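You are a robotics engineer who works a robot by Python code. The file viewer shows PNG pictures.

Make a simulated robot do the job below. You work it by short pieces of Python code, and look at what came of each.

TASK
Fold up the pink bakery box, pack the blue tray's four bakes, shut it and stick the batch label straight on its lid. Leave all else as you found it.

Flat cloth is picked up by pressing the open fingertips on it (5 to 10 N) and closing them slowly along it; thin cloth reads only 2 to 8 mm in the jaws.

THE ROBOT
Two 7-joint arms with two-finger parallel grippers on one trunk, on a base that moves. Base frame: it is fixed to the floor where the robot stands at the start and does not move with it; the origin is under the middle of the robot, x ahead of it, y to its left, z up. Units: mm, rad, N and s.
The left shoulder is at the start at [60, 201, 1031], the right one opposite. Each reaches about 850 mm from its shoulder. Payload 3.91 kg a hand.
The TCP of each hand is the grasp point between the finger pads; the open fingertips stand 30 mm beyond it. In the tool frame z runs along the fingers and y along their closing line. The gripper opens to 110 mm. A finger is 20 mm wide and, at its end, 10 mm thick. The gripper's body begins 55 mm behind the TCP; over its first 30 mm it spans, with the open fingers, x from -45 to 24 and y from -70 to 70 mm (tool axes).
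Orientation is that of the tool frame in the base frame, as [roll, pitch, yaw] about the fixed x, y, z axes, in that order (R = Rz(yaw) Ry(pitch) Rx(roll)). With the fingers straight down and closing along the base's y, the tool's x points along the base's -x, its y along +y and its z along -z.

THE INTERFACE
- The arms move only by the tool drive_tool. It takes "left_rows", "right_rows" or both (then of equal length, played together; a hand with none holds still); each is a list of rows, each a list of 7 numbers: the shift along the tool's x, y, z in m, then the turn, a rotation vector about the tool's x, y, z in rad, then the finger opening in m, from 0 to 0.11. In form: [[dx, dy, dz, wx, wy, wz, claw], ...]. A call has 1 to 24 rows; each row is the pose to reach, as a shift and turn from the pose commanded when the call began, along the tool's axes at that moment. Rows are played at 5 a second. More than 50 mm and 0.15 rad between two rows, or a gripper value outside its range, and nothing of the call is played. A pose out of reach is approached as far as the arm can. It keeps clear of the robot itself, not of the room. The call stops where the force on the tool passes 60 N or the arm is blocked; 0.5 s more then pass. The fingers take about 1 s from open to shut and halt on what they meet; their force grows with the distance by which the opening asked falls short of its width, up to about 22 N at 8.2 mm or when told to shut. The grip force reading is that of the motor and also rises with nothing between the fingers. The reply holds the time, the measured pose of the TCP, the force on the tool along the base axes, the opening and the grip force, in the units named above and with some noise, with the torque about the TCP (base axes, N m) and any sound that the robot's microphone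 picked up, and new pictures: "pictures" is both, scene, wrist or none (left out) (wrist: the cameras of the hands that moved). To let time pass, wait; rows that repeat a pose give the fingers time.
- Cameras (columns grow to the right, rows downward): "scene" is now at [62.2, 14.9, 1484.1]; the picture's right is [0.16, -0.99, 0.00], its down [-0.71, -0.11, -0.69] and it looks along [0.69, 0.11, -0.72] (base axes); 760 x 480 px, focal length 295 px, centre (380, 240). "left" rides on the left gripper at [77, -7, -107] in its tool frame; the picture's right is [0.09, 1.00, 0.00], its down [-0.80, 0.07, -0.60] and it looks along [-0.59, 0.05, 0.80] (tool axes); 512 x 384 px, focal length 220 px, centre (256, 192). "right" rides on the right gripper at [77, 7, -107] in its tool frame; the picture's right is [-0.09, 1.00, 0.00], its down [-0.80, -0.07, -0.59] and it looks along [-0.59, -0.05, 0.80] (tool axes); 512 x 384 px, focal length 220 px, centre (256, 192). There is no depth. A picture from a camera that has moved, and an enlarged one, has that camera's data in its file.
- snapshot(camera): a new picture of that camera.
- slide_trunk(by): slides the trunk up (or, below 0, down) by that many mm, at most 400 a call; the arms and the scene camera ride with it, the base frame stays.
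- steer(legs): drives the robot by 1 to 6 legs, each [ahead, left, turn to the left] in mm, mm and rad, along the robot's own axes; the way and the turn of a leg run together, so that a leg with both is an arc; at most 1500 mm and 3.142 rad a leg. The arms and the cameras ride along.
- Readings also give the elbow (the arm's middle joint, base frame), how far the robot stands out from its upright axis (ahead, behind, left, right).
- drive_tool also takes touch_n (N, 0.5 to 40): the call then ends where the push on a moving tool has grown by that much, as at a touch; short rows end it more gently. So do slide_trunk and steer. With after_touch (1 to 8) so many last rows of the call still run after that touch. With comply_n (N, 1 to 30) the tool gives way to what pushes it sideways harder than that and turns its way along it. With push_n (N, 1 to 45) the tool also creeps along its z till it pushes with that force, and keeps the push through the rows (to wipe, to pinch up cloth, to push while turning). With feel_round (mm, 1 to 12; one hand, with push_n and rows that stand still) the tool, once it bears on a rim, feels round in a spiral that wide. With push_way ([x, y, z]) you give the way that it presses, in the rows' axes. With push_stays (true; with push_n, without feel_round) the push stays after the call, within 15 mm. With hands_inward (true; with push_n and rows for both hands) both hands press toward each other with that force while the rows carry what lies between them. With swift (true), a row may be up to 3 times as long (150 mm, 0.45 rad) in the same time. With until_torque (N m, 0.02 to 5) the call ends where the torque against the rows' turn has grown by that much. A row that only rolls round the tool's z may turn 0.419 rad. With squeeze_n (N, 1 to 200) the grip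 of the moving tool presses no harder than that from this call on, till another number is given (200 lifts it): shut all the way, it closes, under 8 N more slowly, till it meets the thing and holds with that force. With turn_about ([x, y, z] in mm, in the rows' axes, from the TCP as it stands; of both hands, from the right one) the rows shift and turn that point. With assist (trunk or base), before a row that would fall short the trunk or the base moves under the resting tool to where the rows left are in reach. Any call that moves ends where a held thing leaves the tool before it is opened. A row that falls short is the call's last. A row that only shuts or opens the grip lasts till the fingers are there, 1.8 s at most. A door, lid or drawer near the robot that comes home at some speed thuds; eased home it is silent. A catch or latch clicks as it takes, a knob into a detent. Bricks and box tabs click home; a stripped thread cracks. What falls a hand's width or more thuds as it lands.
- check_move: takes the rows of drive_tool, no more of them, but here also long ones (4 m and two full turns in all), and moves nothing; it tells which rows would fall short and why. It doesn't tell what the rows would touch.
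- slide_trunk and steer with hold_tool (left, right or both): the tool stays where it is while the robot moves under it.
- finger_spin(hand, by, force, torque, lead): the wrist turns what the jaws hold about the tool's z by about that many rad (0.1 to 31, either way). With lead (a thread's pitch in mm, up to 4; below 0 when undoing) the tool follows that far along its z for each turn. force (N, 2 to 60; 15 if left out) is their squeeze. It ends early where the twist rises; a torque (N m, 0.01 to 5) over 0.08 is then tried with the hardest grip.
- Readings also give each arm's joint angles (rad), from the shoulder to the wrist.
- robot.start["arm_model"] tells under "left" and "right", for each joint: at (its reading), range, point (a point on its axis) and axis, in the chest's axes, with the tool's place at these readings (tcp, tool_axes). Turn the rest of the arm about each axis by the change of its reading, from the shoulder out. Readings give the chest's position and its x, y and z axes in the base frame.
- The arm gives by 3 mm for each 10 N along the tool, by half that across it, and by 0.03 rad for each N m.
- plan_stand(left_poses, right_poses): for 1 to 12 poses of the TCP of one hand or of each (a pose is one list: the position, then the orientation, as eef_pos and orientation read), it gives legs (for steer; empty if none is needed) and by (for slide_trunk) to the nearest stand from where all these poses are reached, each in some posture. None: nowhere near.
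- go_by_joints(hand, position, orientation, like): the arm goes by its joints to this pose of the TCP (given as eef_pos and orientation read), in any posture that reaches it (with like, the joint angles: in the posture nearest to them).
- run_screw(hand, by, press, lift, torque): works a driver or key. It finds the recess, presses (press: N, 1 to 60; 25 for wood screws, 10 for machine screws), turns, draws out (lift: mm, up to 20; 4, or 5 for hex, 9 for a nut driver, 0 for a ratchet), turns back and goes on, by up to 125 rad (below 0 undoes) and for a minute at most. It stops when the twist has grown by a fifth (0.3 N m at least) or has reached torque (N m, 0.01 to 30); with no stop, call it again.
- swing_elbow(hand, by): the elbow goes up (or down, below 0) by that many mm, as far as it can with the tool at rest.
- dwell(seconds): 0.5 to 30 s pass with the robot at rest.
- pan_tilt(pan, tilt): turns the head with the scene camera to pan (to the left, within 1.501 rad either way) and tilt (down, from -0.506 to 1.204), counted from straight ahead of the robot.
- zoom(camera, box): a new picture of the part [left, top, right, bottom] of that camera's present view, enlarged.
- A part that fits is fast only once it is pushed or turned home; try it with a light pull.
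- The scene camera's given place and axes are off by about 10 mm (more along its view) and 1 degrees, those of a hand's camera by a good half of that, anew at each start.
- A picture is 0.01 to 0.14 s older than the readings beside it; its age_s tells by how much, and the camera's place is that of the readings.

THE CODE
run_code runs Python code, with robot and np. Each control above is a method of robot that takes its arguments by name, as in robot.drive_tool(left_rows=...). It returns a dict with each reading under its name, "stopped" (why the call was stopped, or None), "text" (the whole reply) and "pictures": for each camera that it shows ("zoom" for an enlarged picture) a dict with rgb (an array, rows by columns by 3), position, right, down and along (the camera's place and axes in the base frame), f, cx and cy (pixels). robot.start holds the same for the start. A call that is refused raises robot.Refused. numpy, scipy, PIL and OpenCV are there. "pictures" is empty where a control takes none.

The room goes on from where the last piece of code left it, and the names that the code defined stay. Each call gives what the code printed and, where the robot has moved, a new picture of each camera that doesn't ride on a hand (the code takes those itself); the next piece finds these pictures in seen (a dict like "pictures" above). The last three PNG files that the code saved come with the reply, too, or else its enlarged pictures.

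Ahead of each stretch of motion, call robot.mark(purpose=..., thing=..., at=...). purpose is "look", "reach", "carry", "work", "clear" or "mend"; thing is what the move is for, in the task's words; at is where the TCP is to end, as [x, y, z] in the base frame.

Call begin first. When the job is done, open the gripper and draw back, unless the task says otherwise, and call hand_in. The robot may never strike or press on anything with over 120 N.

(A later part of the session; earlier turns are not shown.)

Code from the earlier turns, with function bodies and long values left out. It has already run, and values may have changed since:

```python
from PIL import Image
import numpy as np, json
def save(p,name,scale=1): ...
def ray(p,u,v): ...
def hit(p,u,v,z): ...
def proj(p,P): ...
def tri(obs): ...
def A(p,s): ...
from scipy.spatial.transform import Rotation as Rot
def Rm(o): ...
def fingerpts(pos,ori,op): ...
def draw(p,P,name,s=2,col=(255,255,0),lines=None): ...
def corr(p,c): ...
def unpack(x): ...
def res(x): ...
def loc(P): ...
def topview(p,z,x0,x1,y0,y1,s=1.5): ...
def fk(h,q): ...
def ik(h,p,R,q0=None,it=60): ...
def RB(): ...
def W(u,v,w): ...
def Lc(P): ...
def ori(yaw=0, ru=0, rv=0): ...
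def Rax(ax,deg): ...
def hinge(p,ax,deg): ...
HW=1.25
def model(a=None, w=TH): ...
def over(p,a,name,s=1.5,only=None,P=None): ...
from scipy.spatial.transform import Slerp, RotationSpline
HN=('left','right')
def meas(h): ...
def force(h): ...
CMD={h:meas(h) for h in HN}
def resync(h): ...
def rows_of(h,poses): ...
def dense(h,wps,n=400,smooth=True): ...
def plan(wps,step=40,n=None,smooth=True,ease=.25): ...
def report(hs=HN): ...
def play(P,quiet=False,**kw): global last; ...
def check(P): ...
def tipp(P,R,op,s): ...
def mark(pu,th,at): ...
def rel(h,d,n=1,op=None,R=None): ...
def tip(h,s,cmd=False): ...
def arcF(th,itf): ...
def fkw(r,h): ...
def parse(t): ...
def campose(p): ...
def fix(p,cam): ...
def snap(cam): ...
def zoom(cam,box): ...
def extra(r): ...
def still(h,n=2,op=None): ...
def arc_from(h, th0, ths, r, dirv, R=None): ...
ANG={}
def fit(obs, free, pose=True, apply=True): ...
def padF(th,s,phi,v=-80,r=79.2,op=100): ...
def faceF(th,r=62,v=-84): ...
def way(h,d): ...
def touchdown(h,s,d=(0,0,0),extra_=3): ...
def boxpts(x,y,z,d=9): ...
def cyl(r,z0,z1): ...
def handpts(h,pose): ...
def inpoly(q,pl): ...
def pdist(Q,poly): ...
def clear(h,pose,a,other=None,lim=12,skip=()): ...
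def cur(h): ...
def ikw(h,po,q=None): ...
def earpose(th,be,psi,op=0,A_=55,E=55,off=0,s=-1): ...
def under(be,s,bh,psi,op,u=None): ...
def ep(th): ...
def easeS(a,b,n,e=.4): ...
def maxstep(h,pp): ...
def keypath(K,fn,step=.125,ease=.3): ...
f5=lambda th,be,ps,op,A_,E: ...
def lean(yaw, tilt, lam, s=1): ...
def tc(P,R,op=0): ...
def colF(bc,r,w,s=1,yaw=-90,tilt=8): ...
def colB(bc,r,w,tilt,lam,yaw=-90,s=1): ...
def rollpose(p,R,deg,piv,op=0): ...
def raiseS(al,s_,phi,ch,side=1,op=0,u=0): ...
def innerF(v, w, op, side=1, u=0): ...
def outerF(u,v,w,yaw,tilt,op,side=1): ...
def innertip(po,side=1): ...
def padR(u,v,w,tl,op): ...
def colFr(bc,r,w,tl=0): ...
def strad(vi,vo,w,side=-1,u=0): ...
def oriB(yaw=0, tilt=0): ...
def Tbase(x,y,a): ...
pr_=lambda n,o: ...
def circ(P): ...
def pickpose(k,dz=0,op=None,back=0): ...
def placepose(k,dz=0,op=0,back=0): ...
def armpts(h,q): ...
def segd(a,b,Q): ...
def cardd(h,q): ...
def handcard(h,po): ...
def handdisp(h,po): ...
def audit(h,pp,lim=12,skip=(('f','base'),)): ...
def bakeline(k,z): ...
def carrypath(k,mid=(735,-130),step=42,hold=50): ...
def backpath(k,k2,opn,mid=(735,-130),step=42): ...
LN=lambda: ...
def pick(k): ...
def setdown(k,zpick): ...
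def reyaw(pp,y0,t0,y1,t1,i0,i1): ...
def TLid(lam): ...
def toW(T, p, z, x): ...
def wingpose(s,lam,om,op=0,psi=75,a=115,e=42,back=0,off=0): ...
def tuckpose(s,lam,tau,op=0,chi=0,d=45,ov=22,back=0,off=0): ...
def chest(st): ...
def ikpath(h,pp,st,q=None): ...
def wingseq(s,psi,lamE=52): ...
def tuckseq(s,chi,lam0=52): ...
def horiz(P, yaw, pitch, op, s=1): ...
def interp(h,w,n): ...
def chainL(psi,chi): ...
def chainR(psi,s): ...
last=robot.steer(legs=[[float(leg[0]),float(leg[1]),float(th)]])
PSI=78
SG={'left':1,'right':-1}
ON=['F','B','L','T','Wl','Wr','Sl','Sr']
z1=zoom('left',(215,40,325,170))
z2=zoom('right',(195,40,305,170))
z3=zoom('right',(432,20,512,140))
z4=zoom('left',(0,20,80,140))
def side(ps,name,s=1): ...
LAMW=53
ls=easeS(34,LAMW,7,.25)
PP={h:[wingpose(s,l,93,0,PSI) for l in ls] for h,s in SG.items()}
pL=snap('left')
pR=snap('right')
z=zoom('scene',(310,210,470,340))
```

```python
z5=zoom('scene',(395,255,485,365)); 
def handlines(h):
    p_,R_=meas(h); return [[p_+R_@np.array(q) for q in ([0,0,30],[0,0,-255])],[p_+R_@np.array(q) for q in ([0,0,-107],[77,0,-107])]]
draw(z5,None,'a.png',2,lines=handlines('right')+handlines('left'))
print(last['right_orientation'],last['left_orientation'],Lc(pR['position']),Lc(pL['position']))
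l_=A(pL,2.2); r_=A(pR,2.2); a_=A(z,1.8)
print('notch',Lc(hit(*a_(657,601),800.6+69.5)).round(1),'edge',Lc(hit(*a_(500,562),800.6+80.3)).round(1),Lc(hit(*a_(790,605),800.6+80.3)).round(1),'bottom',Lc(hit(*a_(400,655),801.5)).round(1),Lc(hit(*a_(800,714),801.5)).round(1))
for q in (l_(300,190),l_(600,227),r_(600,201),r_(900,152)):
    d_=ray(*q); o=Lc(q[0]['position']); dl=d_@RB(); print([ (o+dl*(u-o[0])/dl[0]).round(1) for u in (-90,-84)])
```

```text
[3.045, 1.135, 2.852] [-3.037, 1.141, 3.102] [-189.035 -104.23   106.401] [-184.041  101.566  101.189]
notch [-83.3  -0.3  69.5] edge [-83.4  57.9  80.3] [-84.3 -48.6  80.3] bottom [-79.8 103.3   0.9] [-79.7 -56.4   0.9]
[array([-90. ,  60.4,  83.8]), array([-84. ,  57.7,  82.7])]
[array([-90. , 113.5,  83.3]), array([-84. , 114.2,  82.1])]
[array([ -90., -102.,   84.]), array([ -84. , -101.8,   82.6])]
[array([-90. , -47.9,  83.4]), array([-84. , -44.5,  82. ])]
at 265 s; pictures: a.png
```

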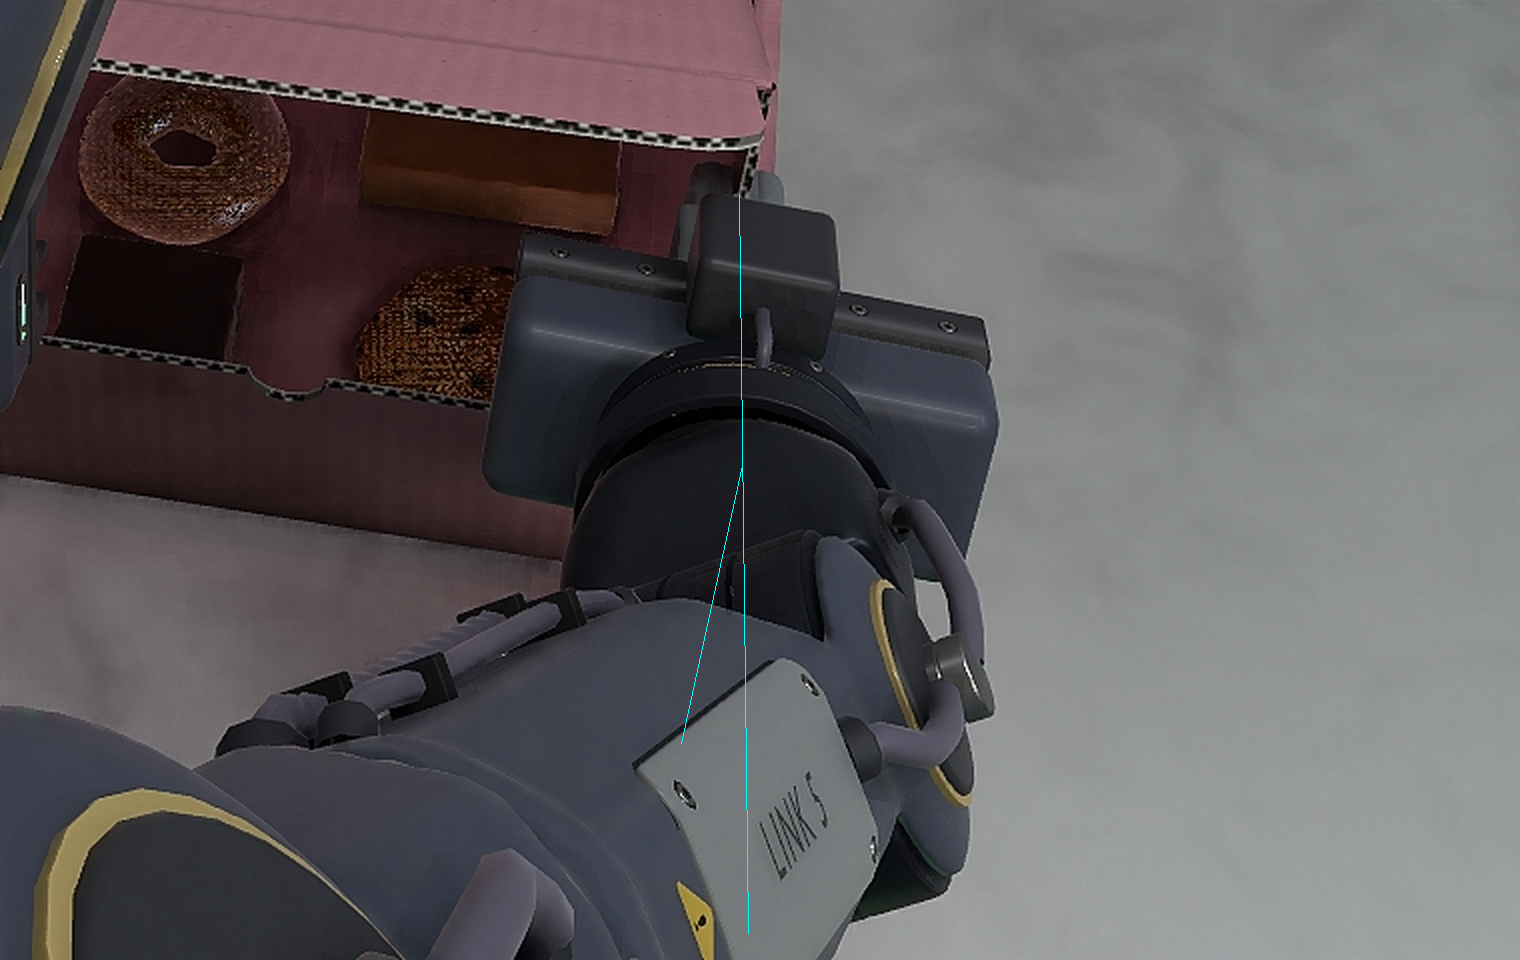

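```python
def toolpt(pic,h,u,v,x=10):
    p_,R_=meas(h); o=R_.T@(pic['position']-p_); d_=R_.T@ray(pic,u,v); return (o+d_*(x-o[0])/d_[0]).round(1)
for q in ((597,351),(606,397),(624,403),(646,526),(527,349),(519,393),(504,398)): print(q,toolpt(pL,'left',q[0]/2.2,q[1]/2.2))
CHI=4; TD=50; TOV=20
TP=lambda lam,tau,op=0,back=0,off=0:tuckpose(1,lam,tau,op,CHI,TD,TOV,back,off)
resync('left'); p0,R0=CMD['left']; g=TP(LAMW,0,26,back=42); sl=Slerp([0,1],Rot.from_matrix([R0,g[1]]))
t0=p0+R0[:,2]*30; Tp=lambda t,R,o:(t-R[:,2]*30,R,o)
t1=t0-R0[:,2]*34+RB()@[0,2,0]
w=[Tp(t0+RB()@[0,1.5,0]-R0[:,2]*4,R0,14),Tp(t1,R0,14),Tp(t1+RB()@[-6,45,8],sl(.12).as_matrix(),18),Tp(t1+RB()@[-14,72,45],sl(.5).as_matrix(),24),Tp(g[0]+g[1][:,2]*30+RB()@[0,28,-3],sl(.9).as_matrix(),26),g]
PP=plan({'left':w},n=23); PP['left']=[(p0+RB()@[0,1,0],R0,14)]+PP['left']
print(maxstep('left',PP['left'])); check(PP)
an=dict(ANG,Wl=89)
for i,po in enumerate(PP['left']): print(i,Lc(po[0]+po[1][:,2]*30).round(0),clear('left',po,an,other=cur('right'),lim=12))
for lam,tau in ((LAMW,0),(LAMW,50),(LAMW,104),(60,104),(66,104),(69,100),(69,95)):
    print(lam,tau,Lc(TP(lam,tau)[0]+TP(lam,tau)[1][:,2]*30).round(0),model(dict(an,L=lam,T=tau),HW)['T'][3].round(0),clear('left',TP(lam,tau,2.5),dict(an,L=lam,T=tau),lim=10,skip=[('f','T')]))
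```

```text
(597, 351) [10.  10.7 29. ]
(606, 397) [10.  11.3  3.2]
(624, 403) [10.  15.8  0.8]
(646, 526) [ 10.   15.1 -41.6]
(527, 349) [ 10.  -10.9  27.3]
(519, 393) [ 10.  -11.9   2.6]
(504, 398) [ 10.  -15.6  -0.1]
(np.float64(20.879224583989007), 0.1170808199657071)
24 rows; every row is in reach
0 [-28. 115. 117.] [('f+', 'Wl', 1), ('f-', 'Wl', 9)]
1 [-48. 115. 125.] [('f+', 'Wl', 2), ('f-', 'Wl', 8)]
2 [-60. 118. 132.] [('f+', 'Wl', 7), ('f-', 'Wl', 7)]
3 [-62. 133. 135.] [('f-', 'Wl', 8)]
4 [-64. 152. 137.] []
5 [-66. 162. 140.] []
6 [-67. 169. 144.] []
7 [-68. 175. 148.] []
8 [-69. 180. 154.] []
9 [-70. 184. 159.] []
10 [-71. 187. 165.] []
11 [-72. 188. 171.] []
12 [-73. 188. 176.] []
13 [-75. 185. 181.] []
14 [-76. 183. 186.] []
15 [-77. 180. 191.] []
16 [-78. 177. 195.] []
17 [-79. 173. 198.] []
18 [-80. 170. 201.] []
19 [-81. 166. 203.] []
20 [-82. 163. 205.] []
21 [-83. 157. 207.] []
22 [-83. 146. 208.] []
23 [-82. 134. 209.] []
53 0 [-85.  92. 210.] [-106.  -91.  226.] []
53 50 [-94.  92. 169.] [-119.  -91.  163.] []
53 104 [-64.  92. 134.] [-75. -91. 110.] [('f+', 'Wl', 10), ('f-', 'Wl', 0)]
60 104 [-70.  92. 115.] [-77. -91.  90.] [('f+', 'Wl', 10), ('f-', 'Wl', 0)]
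66 104 [-72.  92.  99.] [-77. -91.  73.] [('f+', 'Sl', 9), ('f+', 'Il', 8), ('f+', 'Wl', 10), ('f-', 'EFl', 9), ('f-', 'Sl', 6), ('f-', 'Il', 5), ('f-', 'Wl', 0)]
69 100 [-77.  92.  91.] [-82. -91.  65.] [('f+', 'F', 4), ('f+', 'EFl', 5), ('f+', 'Sl', 1), ('f+', 'Il', 1), ('f-', 'EFl', 2), ('f-', 'Sl', -1), ('f-', 'Il', -1), ('f-', 'Wl', 1)]
69 95 [-81.  92.  92.] [-88. -91.  67.] [('f+', 'F', 4), ('f+', 'EFl', 6), ('f+', 'Sl', 2), ('f+', 'Il', 3), ('f-', 'F', 10), ('f-', 'EFl', 2), ('f-', 'Sl', -1), ('f-', 'Il', -1), ('f-', 'Wl', 2)]
at 265 s; pictures: scene
```

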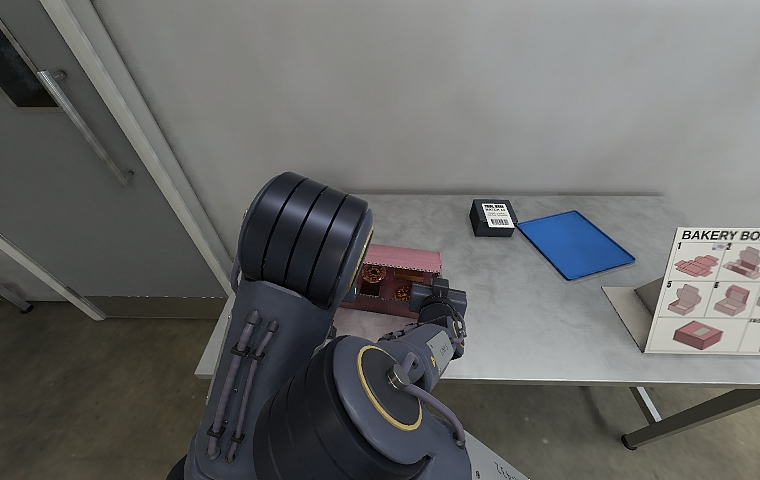

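```python
TD=46; TOV=18
g=TP(LAMW,0,26,back=38); sl=Slerp([0,1],Rot.from_matrix([R0,g[1]]))
w=[Tp(t0+RB()@[0,1.5,0]-R0[:,2]*4,R0,14),Tp(t1,R0,14),Tp(t1+RB()@[-6,45,8],sl(.12).as_matrix(),18),Tp(t1+RB()@[-14,68,45],sl(.5).as_matrix(),24),Tp(g[0]+g[1][:,2]*30+RB()@[0,24,-3],sl(.9).as_matrix(),26),g]
PP=plan({'left':w},n=22); PP['left']=[(p0,R0,14)]+PP['left']
print(maxstep('left',PP['left']))
mark('reach','pink bakery box tuck flap',TP(LAMW,0)[0]); play(PP,pictures='none'); report(['right'])
ANG.update(Wl=89)
pL=snap('left'); pR=snap('right'); over(pL,ANG,'l.png',2.2,only=ON); over(pR,ANG,'r.png',2.2,only=ON)
z=zoom('scene',(310,210,470,340)); over(z,ANG,'z.png',1.8,only=ON); print(last['left_joint angles'],last['right_joint angles'],last['left_elbow'],last['right_elbow'],last['chest position'])
```

```text
(np.float64(21.883378883110232), 0.12214712237533903)
t 270.5 stopped: None
  | stops so far: 1
  left loc [-78.1 163.6 205.1] F [ 0.   0.  -0.3] T [-0.03  0.01  0.  ] op 26.5 g 0.2 cmd-meas [ 0.3 -1.4 -0. ]
  right loc [ -58.2 -115.6  130.8] F [-1.3 -0.2  0.9] T [0.01 0.1  0.11] op 2.2 g 22.1 cmd-meas [ 0.4  0.5 -1.2]
[0.408, 0.789, -0.152, 1.438, -2.1, -1.862, -0.18] [-1.395, 1.211, -1.028, 2.201, 0.346, -0.513, 0.623] [444.2, 606.2, 1219.4] [231.2, 311.3, 1250.4] [112.2, 282.7, 1031.0]
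at 270 s; pictures: scene, l.png, r.png, z.png
```

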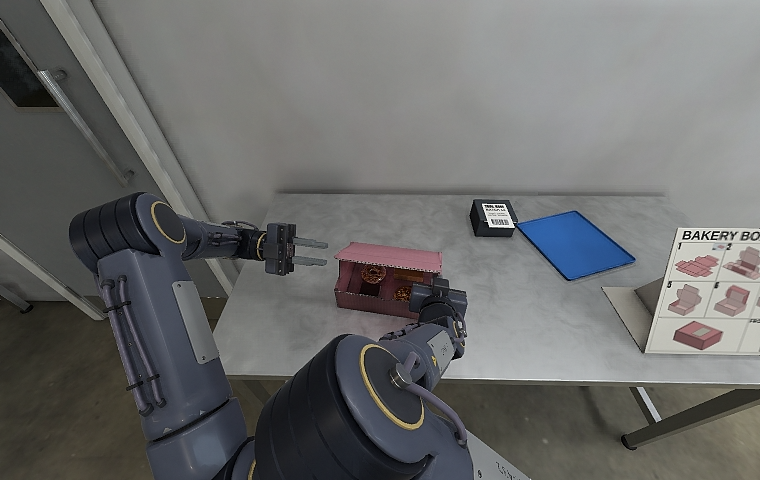

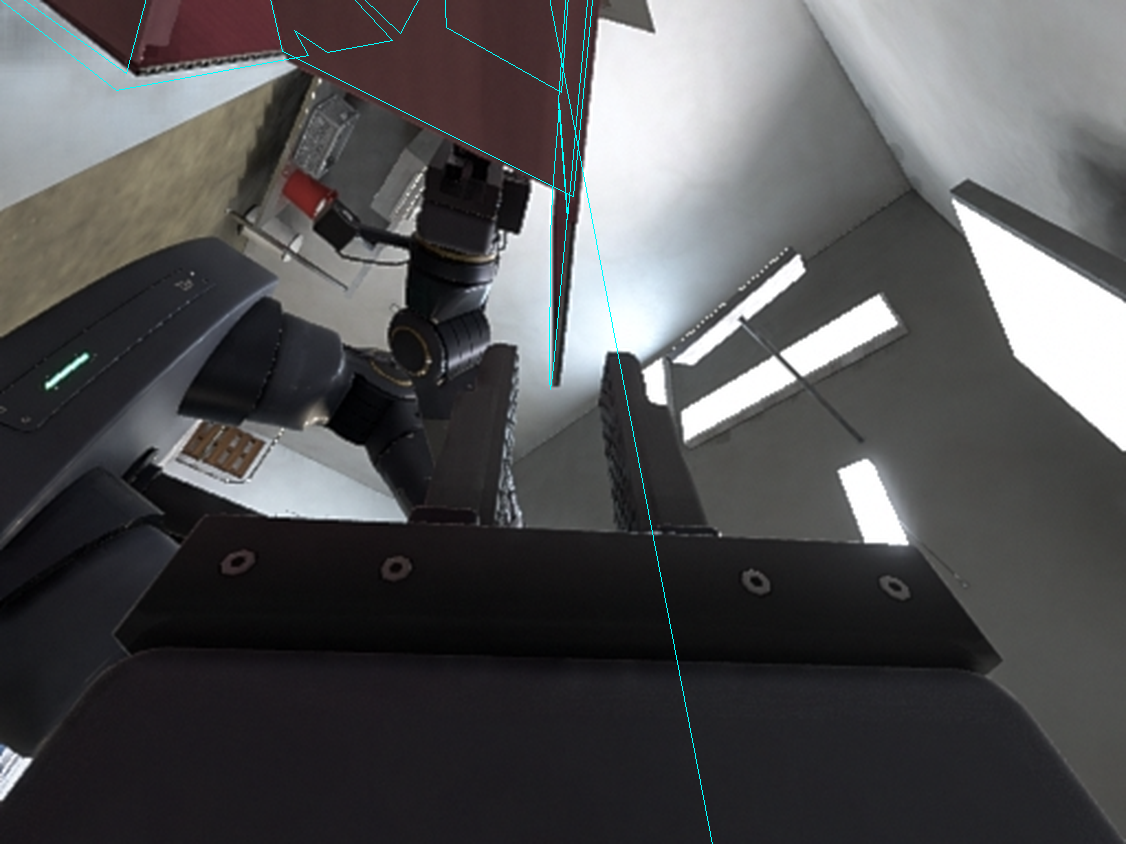

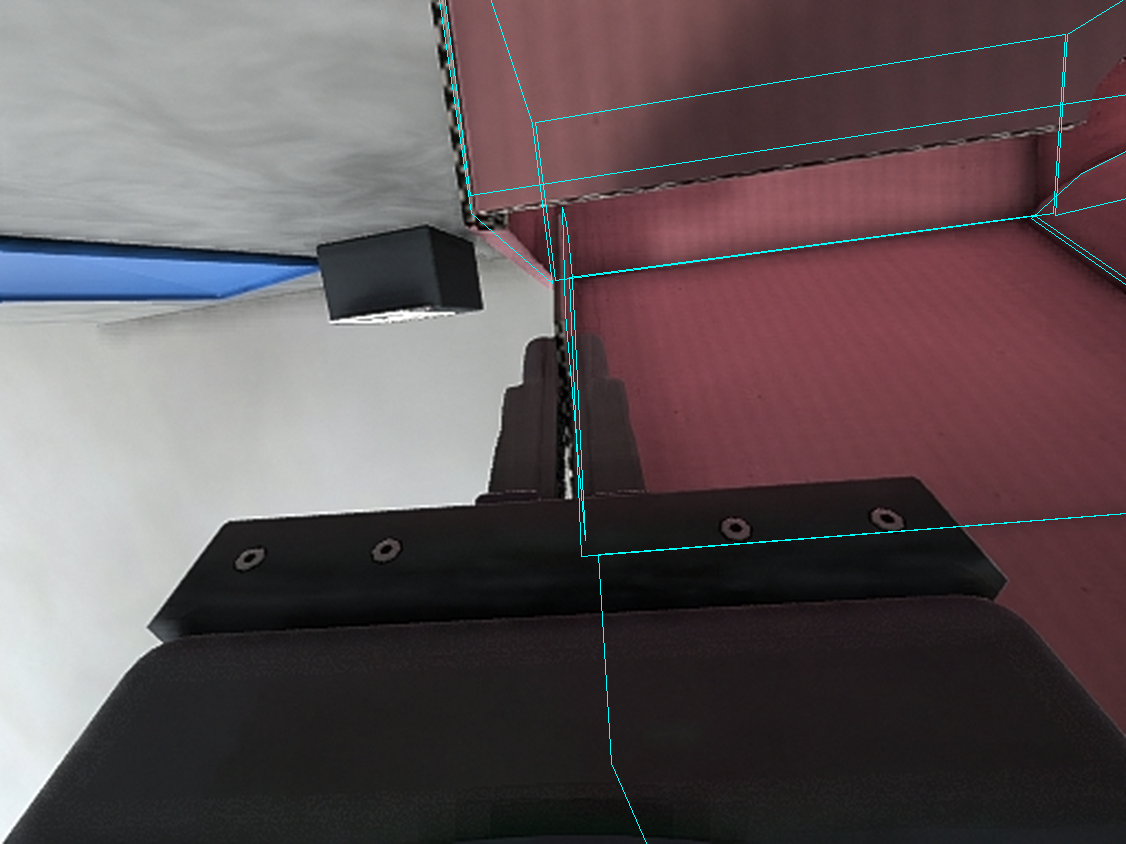

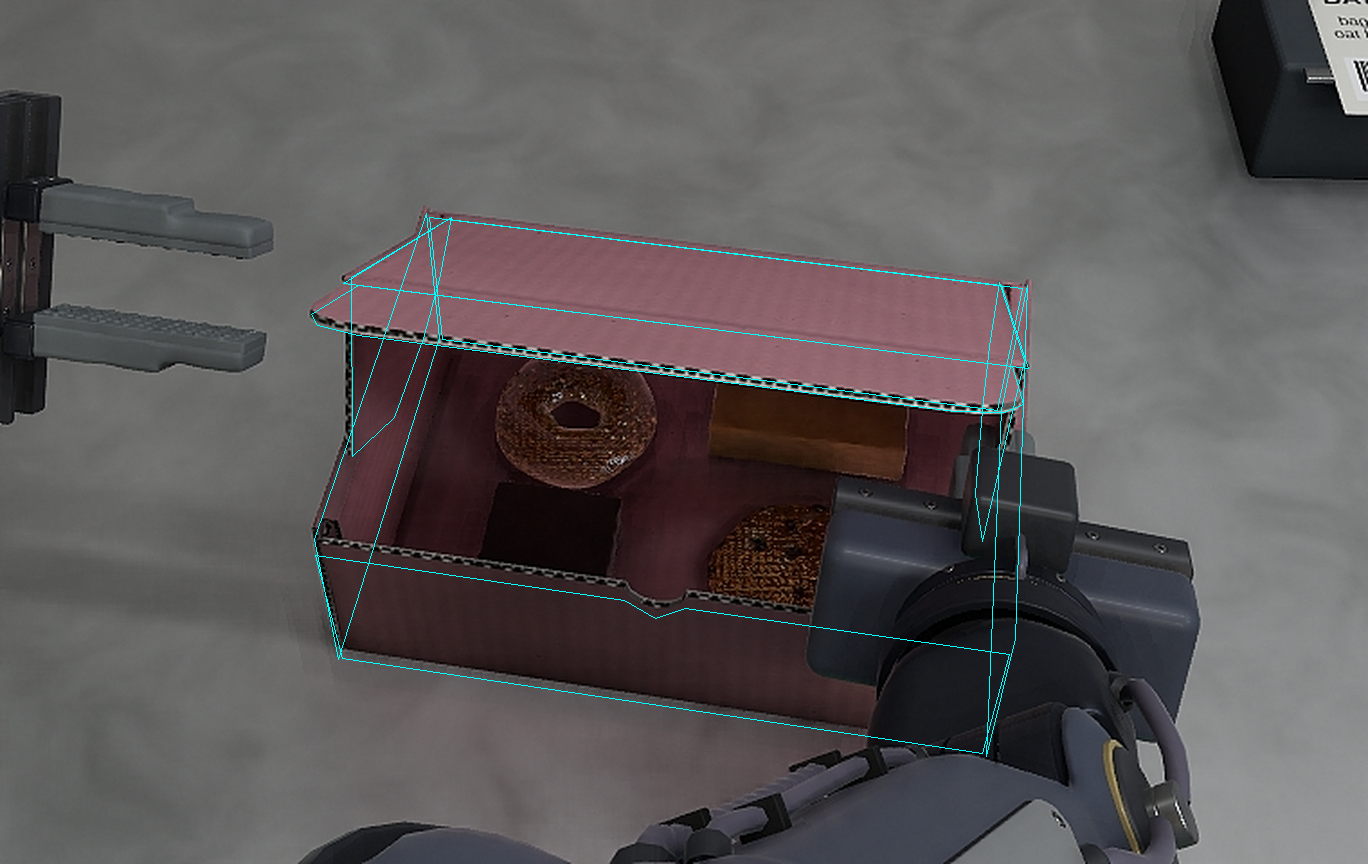

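```python
resync('left')
PP=plan({'left':[TP(LAMW,0,20)]},n=3); PP['left']+=[TP(LAMW,0,0)]
play(PP,pictures='none',squeeze_n=200); report(['right'])
def lidpt(lam,a,v,off=0): return W(*(TLid(lam)@np.array([166.5+a,v,-off,1]))[:3])
RP=ori(0,12,-4)
def presspose(lam,a,v,off=0,R=None):
    # closed fingertips whose lowest corner is off mm from the lid's outer face
    R=RP if R is None else R; n=lidpt(lam,a,v,1)-lidpt(lam,a,v,0)
    low=min(n@(R@np.array([sx*8.5,sy*8.5,0])) for sx in(1,-1) for sy in(1,-1))
    return (lidpt(lam,a,v,off-low)-R[:,2]*30,R,0)
resync('right'); p0,R0=CMD['right']; t0=p0+R0[:,2]*30; t1=t0-R0[:,2]*34+RB()@[0,-2,0]
g=presspose(LAMW,92,-50,8); sl=Slerp([0,1],Rot.from_matrix([R0,g[1]]))
w=[Tp(t0+RB()@[0,-1.5,0]-R0[:,2]*4,R0,14),Tp(t1,R0,14),Tp(t1+RB()@[-2,-60,8],sl(.05).as_matrix(),10),Tp(W(-30,-195,165),sl(.5).as_matrix(),4),Tp(W(18,-150,180),sl(.95).as_matrix(),0),Tp(W(24,-75,175),g[1],0),g]
PP=plan({'right':w},n=22); PP['right']=[(p0,R0,14)]+PP['right']
print(maxstep('right',PP['right'])); check(PP)
an=dict(ANG,Wr=89)
for i,po in enumerate(PP['right']): print(i,Lc(po[0]+po[1][:,2]*30).round(0),clear('right',po,an,other=cur('left'),lim=14))
```

```text
t 272.1 stopped: None
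  | stops so far: 1
  left loc [-80.2 124.  208.2] F [-0.7 -0.8  3.4] T [ 0.05 -0.13  0.07] op 2.2 g 21.6 cmd-meas [ 0.2  0.3 -1.5]
  right loc [ -58.3 -115.7  130.4] F [ 0.2  0.  -0.1] T [-0.02 -0.06  0.05] op 2.2 g 21.4 cmd-meas [ 0.5  0.5 -0.8]
(np.float64(21.195629887282486), 0.09475148842815785)
23 rows; every row is in reach
0 [ -31. -116.  118.] [('body', 'T', 14), ('f+', 'Wr', 7), ('f-', 'Wr', 2)]
1 [ -47. -118.  125.] [('f+', 'Wr', 6), ('f-', 'Wr', 5)]
2 [ -62. -118.  132.] [('f+', 'Wr', 9), ('f-', 'Wr', 9)]
3 [ -66. -135.  136.] [('f+', 'Wr', 10)]
4 [ -66. -154.  137.] []
5 [ -64. -175.  139.] []
6 [ -63. -184.  143.] []
7 [ -59. -189.  147.] []
8 [ -52. -193.  152.] []
9 [ -44. -196.  157.] []
10 [ -36. -196.  162.] []
11 [ -28. -194.  166.] []
12 [ -18. -190.  170.] []
13 [  -8. -182.  174.] []
14 [   3. -173.  177.] []
15 [  11. -163.  179.] []
16 [  17. -152.  180.] []
17 [  22. -133.  180.] []
18 [  24. -111.  178.] []
19 [ 24. -92. 177.] []
20 [ 24. -73. 175.] []
21 [ 24. -60. 164.] []
22 [ 23. -50. 150.] [('f+', 'L', 8), ('f-', 'L', 7)]
at 272 s; pictures: scene
```

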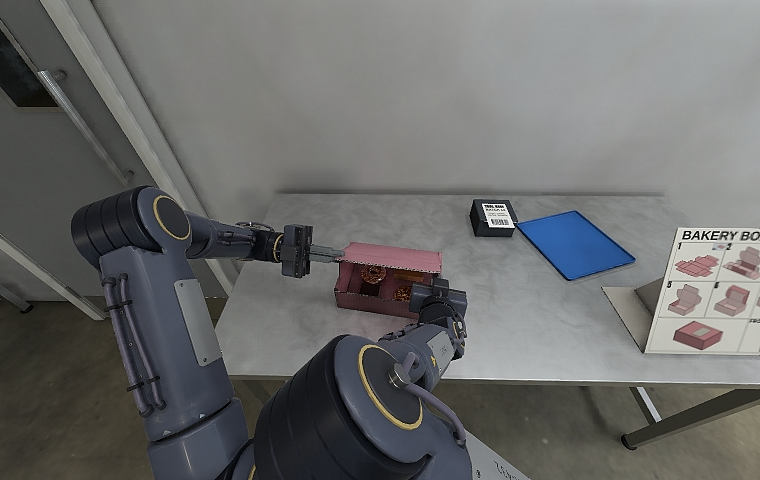

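```python
mark('reach','pink bakery box lid',presspose(LAMW,92,-50,0)[0]); play(PP,pictures='none'); report(['left'])
ANG.update(Wr=89)
pL=snap('left'); pR=snap('right'); over(pR,ANG,'r.png',2.2,only=ON)
z=zoom('scene',(310,210,470,340)); over(z,ANG,'z.png',1.8,only=ON); print(last['left_joint angles'],last['right_joint angles'],last['left_elbow'],last['right_elbow'],last['chest position'])
```

```text
t 277.8 stopped: None
  | stops so far: 1
  right loc [ 21.2 -55.5 178.9] F [ 0.5 -0.3  1.4] T [0.01 0.01 0.04] op 0.1 g 17.6 cmd-meas [-0.5 -0.8 -0.1]
  left loc [-79.3 124.3 207.6] F [-0.9 -0.6  3.6] T [-0.02 -0.12  0.  ] op 1.8 g 22.0 cmd-meas [-0.7  0.  -0.9]
[0.346, 0.761, -0.136, 1.532, -2.08, -1.772, -0.211] [-0.588, 0.904, -0.347, 1.138, 0.129, 1.117, 0.307] [440.2, 594.5, 1234.1] [369.0, 106.6, 1278.0] [112.8, 281.7, 1030.3]
at 278 s; pictures: scene, r.png, z.png
```

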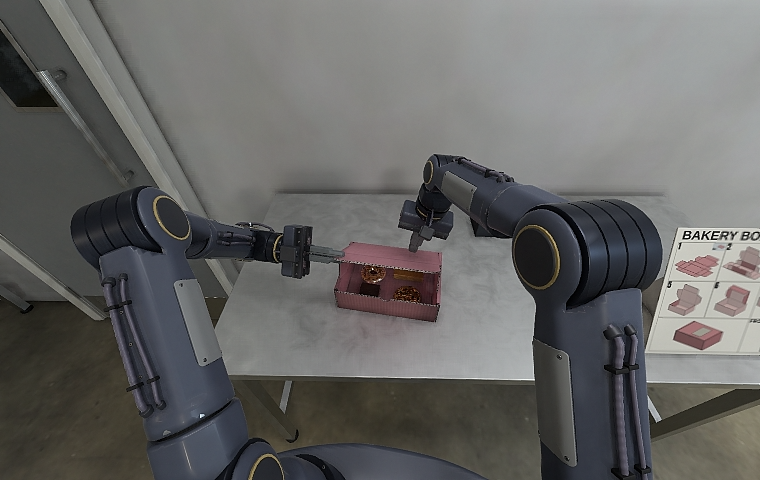

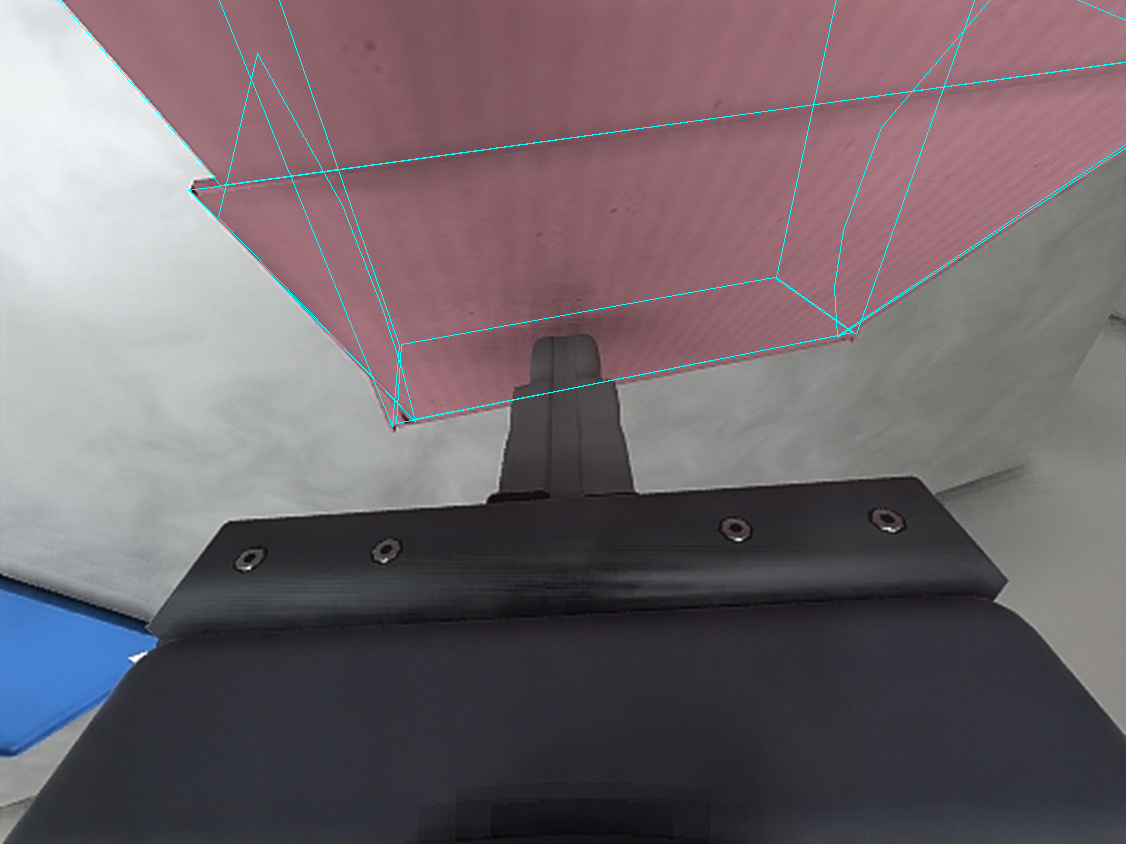

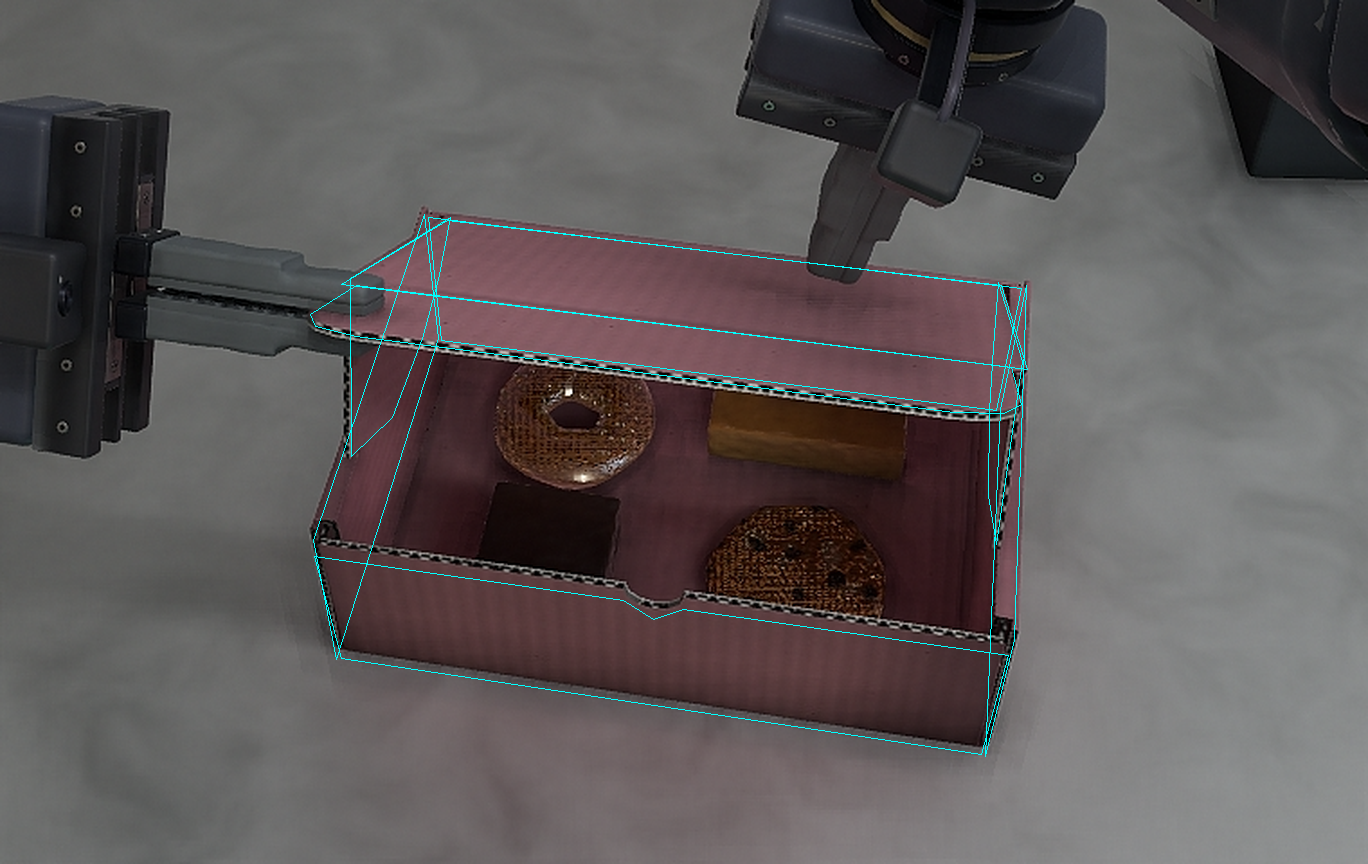

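```python
resync('right'); 
ts=easeS(0,104,16,.25)
PP={'left':[TP(LAMW,t) for t in ts],'right':[presspose(LAMW,92,-50,o) for o in [4.5,1.8,0.5]+[0.5]*13]}
print([maxstep(h,PP[h]) for h in HN]); check(PP)
mark('work','pink bakery box tuck flap',PP['left'][-1][0]); play(PP,pictures='none')
ANG.update(T=104)
pL=snap('left'); pR=snap('right'); over(pR,ANG,'r.png',1.6,only=ON); over(pL,ANG,'l.png',2.2,only=ON)
z=zoom('scene',(310,210,470,340)); over(z,ANG,'z.png',1.8,only=ON); print(last['left_joint angles'])
```

```text
[(np.float64(6.189510461916539), 0.1410846492726659), (np.float64(3.689260989869504), 0.006122151682699094)]
16 rows; every row is in reach
t 281.5 stopped: None
  | stops so far: 1
  left loc [-60.9 124.  138.5] F [-0.7  0.5  0. ] T [0.12 0.26 0.01] op 2.3 g 22.1 cmd-meas [-1.1  0.3  1.3]
  right loc [ 17.2 -57.2 173.6] F [ 1.6 -0.3  0.9] T [-0.03 -0.    0.01] op 0.1 g 17.3 cmd-meas [-1.   0.9 -0.8]
[0.522, 0.887, 0.108, 1.454, -2.265, -1.555, -1.998]
at 282 s; pictures: scene, r.png, l.png, z.png
```

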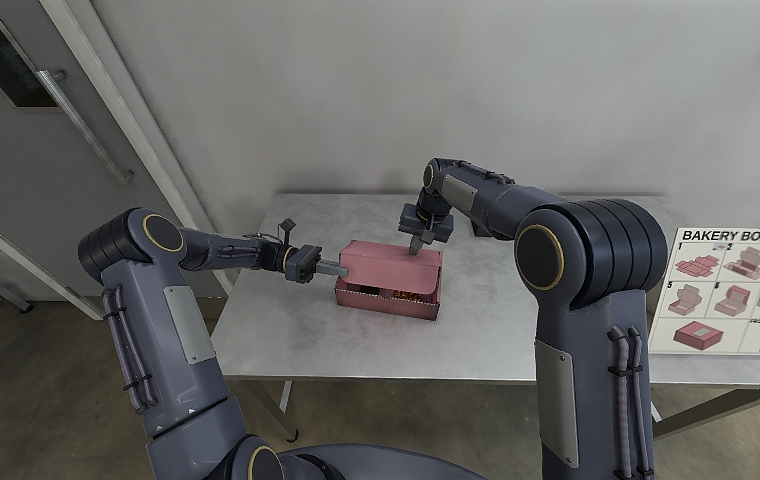

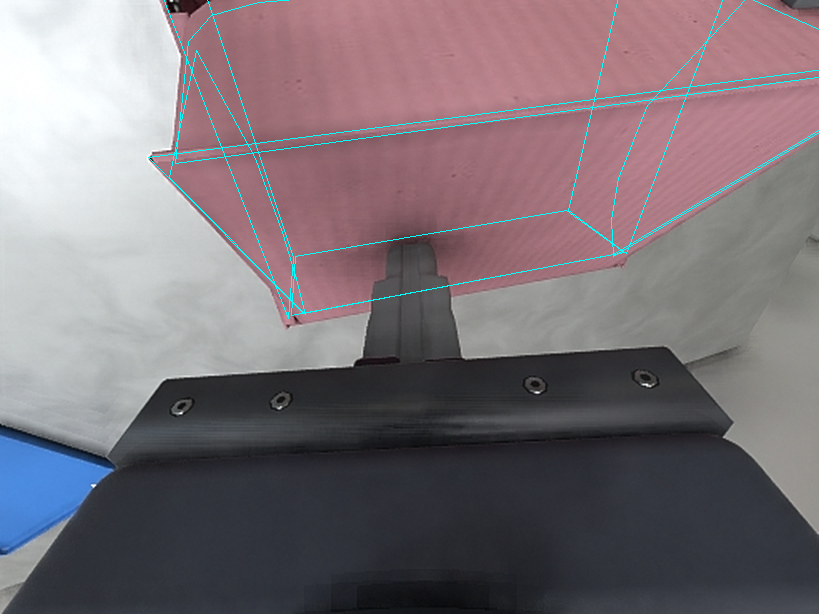

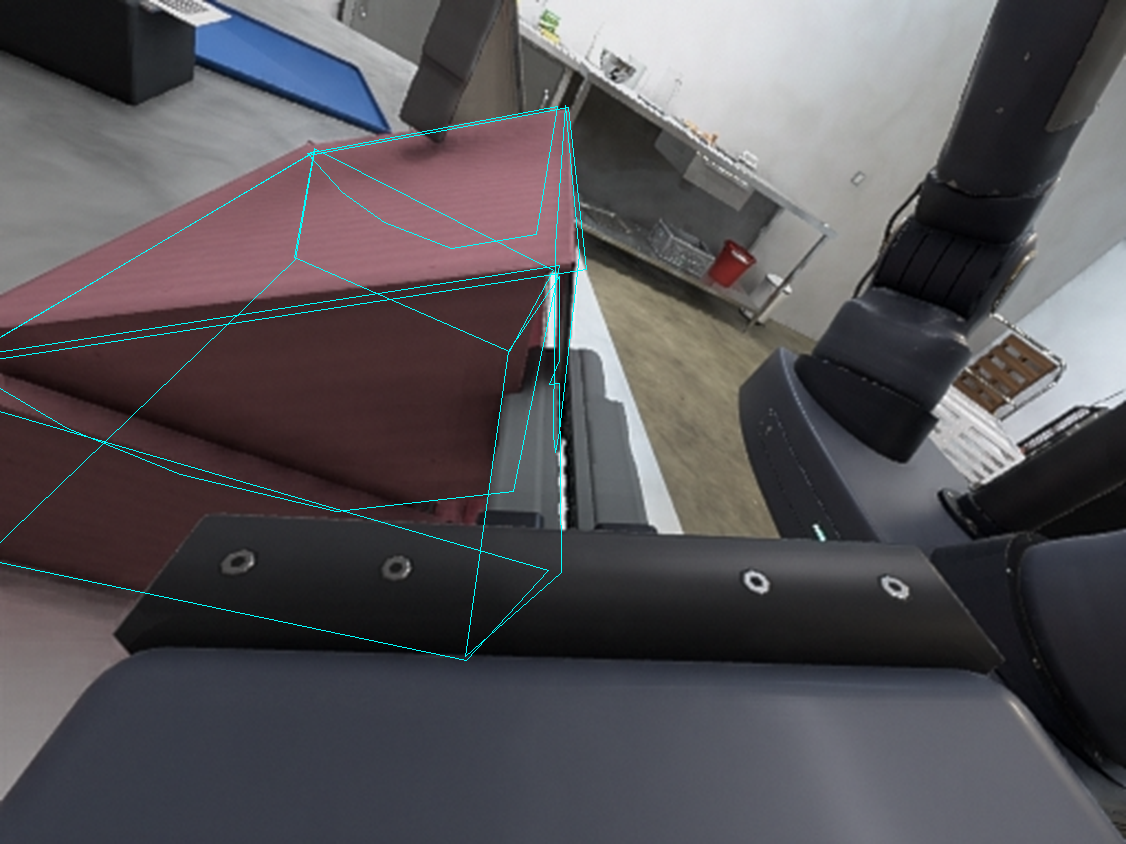

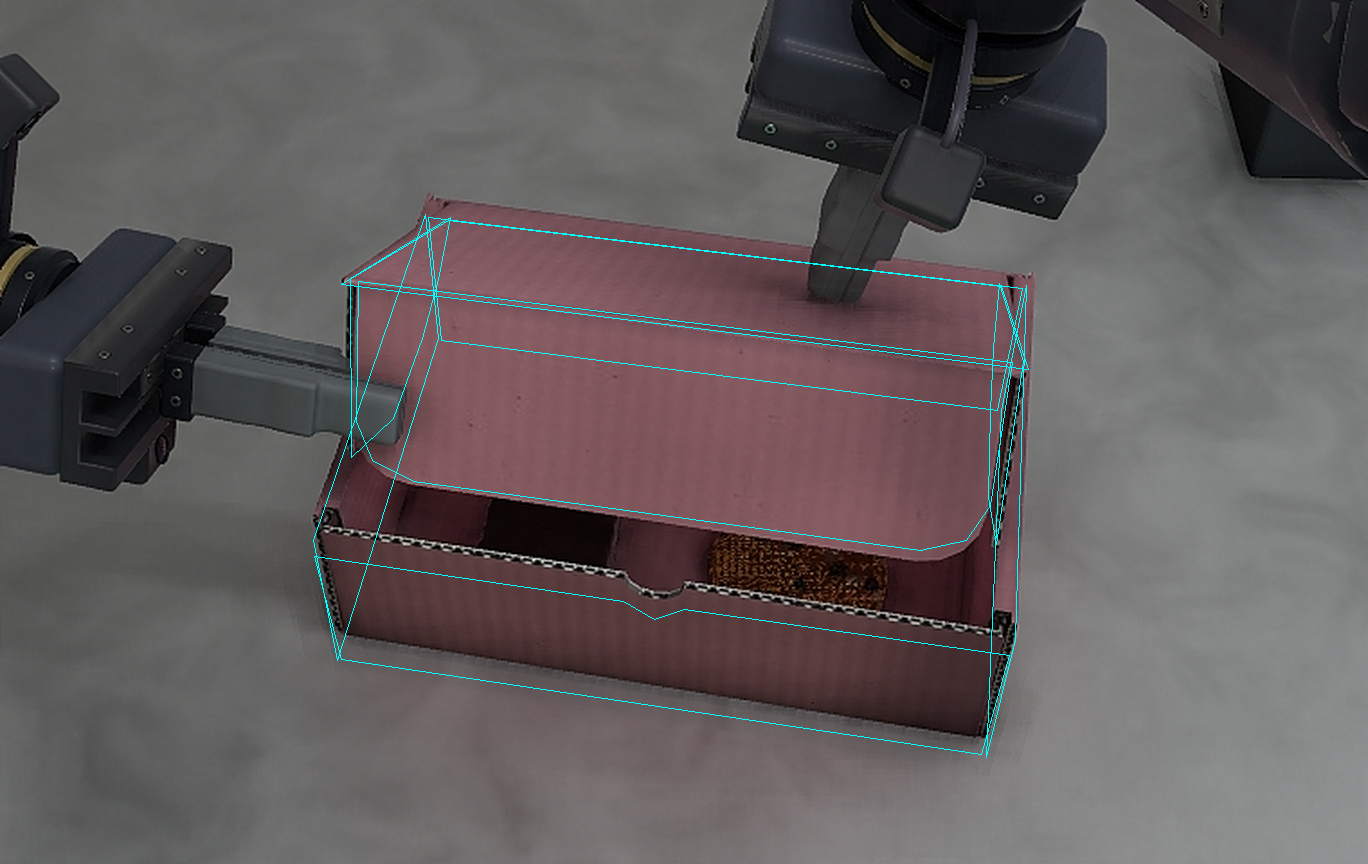

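```python
l_=A(pL,2.2); r_=A(pR,1.6); a_=A(z,1.8)
def tl(n,obs): o=tri(obs); print(n,Lc(o[0]).round(1),o[1]); return Lc(o[0])
tl('hinge R',[a_(1032,273),r_(287,325),l_(311,143)])
tl('hinge L',[a_(428,196),r_(625,264)])
tl('crease R',[a_(1027,370),r_(150,157),l_(567,107)])
tl('crease L',[a_(345,280),l_(556,266)])
for q in ((400,539),(560,563),(760,597),(960,627)): print('front top',Lc(hit(*a_(*q),800.6+82)).round(1))
for q in ((400,642),(700,690),(940,730)): print('front bottom',Lc(hit(*a_(*q),800.6+1)).round(1))
for q in ((440,488),(700,528),(900,559)): print('tip',[Lc(hit(*a_(*q),800.6+w_)).round(1) for w_ in (108,111)])
print('L axis',(Lc(meas('left')[0]+meas('left')[1][:,2]*30)).round(1),np.degrees(np.arctan2(*(meas('left')[1][:,0]@RB())[[2,0]])).round(1))
zz=zoom('left',(130,100,290,250)); side([zz],'a.png',2)
```

```text
hinge R [  89.8 -129.6   84.3] [1.2, 0.3, 1.0]
hinge L [ 95.1 128.6  83.3] [0.5, 0.5]
crease R [ -45.4 -117.5  178.8] [0.1, 0.3, 0.4]
crease L [-39.9 118.1 176.3] [0.8, 0.8]
front top [-80.2  96.5  82. ]
front top [-80.8  36.4  82. ]
front top [-83.3 -37.1  82. ]
front top [ -84.  -108.3   82. ]
front bottom [-73.5 105.2   1. ]
front bottom [-75.2 -16.2   1. ]
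front bottom [ -77.2 -109.8    1. ]
tip [array([-73.8,  81.1, 108. ]), array([-76. ,  80.4, 111. ])]
tip [array([-75.7, -13.7, 108. ]), array([-77.9, -13.9, 111. ])]
tip [array([-77.2, -84.2, 108. ]), array([-79.4, -84.1, 111. ])]
L axis [-61.8  94.1 136.5] 66.5
at 282 s; pictures: a.png
```

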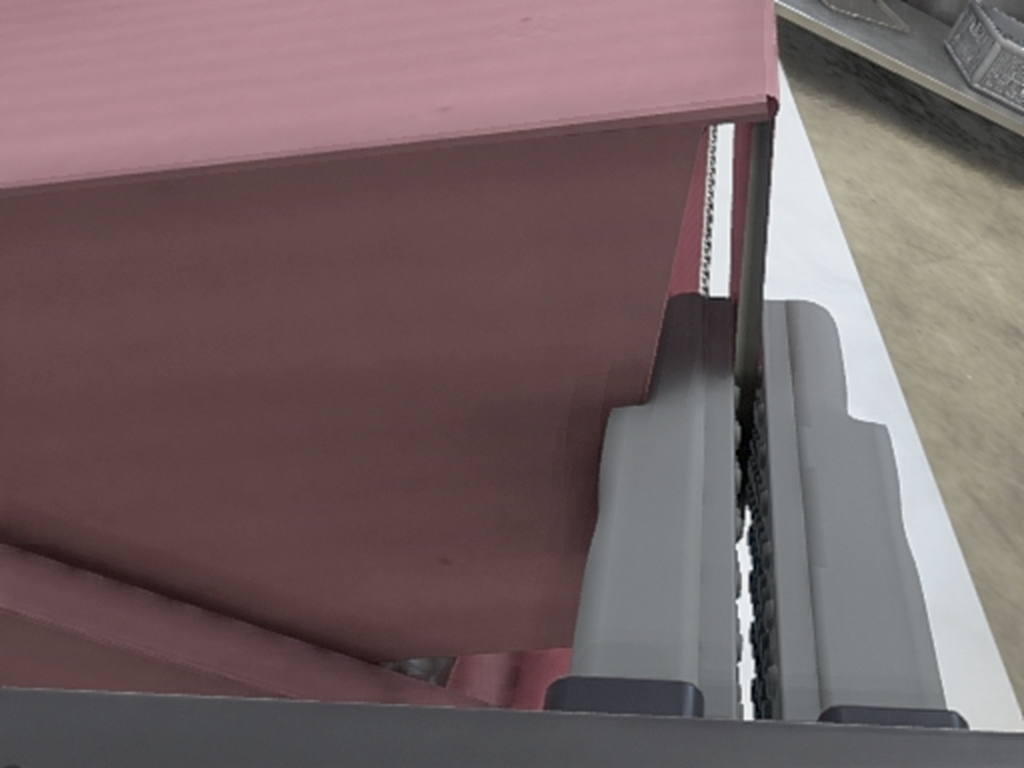

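```python
def rotabout(po,c,deg,keepR=False):
    R=RB()@Rax('y',-deg)@RB().T
    if keepR: t=po[0]+po[1][:,2]*30; return (c+R@(t-c)-po[1][:,2]*30,po[1],po[2])
    return (c+R@(po[0]-c),R@po[1],po[2])
HL=W(93,100,81.3); HR=W(89.7,-50,81.3); CL=W(-40.3,100,176.5)
L0=cur('left'); Rr0=cur('right')
def both(dl,dt,dr=0): 
    r=rotabout(Rr0,HR,dl+dr,True); return rotabout(rotabout(L0,CL,dt),HL,dl),r
S=[both(dl,dt) for dl,dt in ((0.5,1.2),(1.7,2.6),(3.5,3.5),(5.3,3.5),(6.5,3.5),(7,3.5))]
PP={'left':[s[0] for s in S],'right':[s[1] for s in S]}
mark('work','pink bakery box tuck flap',both(13.5,0)[0][0]); play(PP,pictures='none')
z=zoom('scene',(320,225,460,335)); save(z,'z.png',1.8); pR=snap('right'); save(pR,'r.png',1.6); zz=zoom('left',(130,100,290,250)); side([zz],'a.png',1.5)
```

```text
t 283.0 stopped: None
  | stops so far: 1
  left loc [-65.8 124.8 118.4] F [-1.9  1.3 -0.2] T [-0.15  0.32 -0.1 ] op 2.6 g 22.0 cmd-meas [ 0.2 -0.4  1.1]
  right loc [  9.4 -56.8 164.6] F [ 0.2 -0.4  0.6] T [-0.02 -0.02 -0.01] op 0.1 g 17.1 cmd-meas [-0.3  0.6 -1. ]
at 283 s; pictures: scene, z.png, r.png, a.png
```

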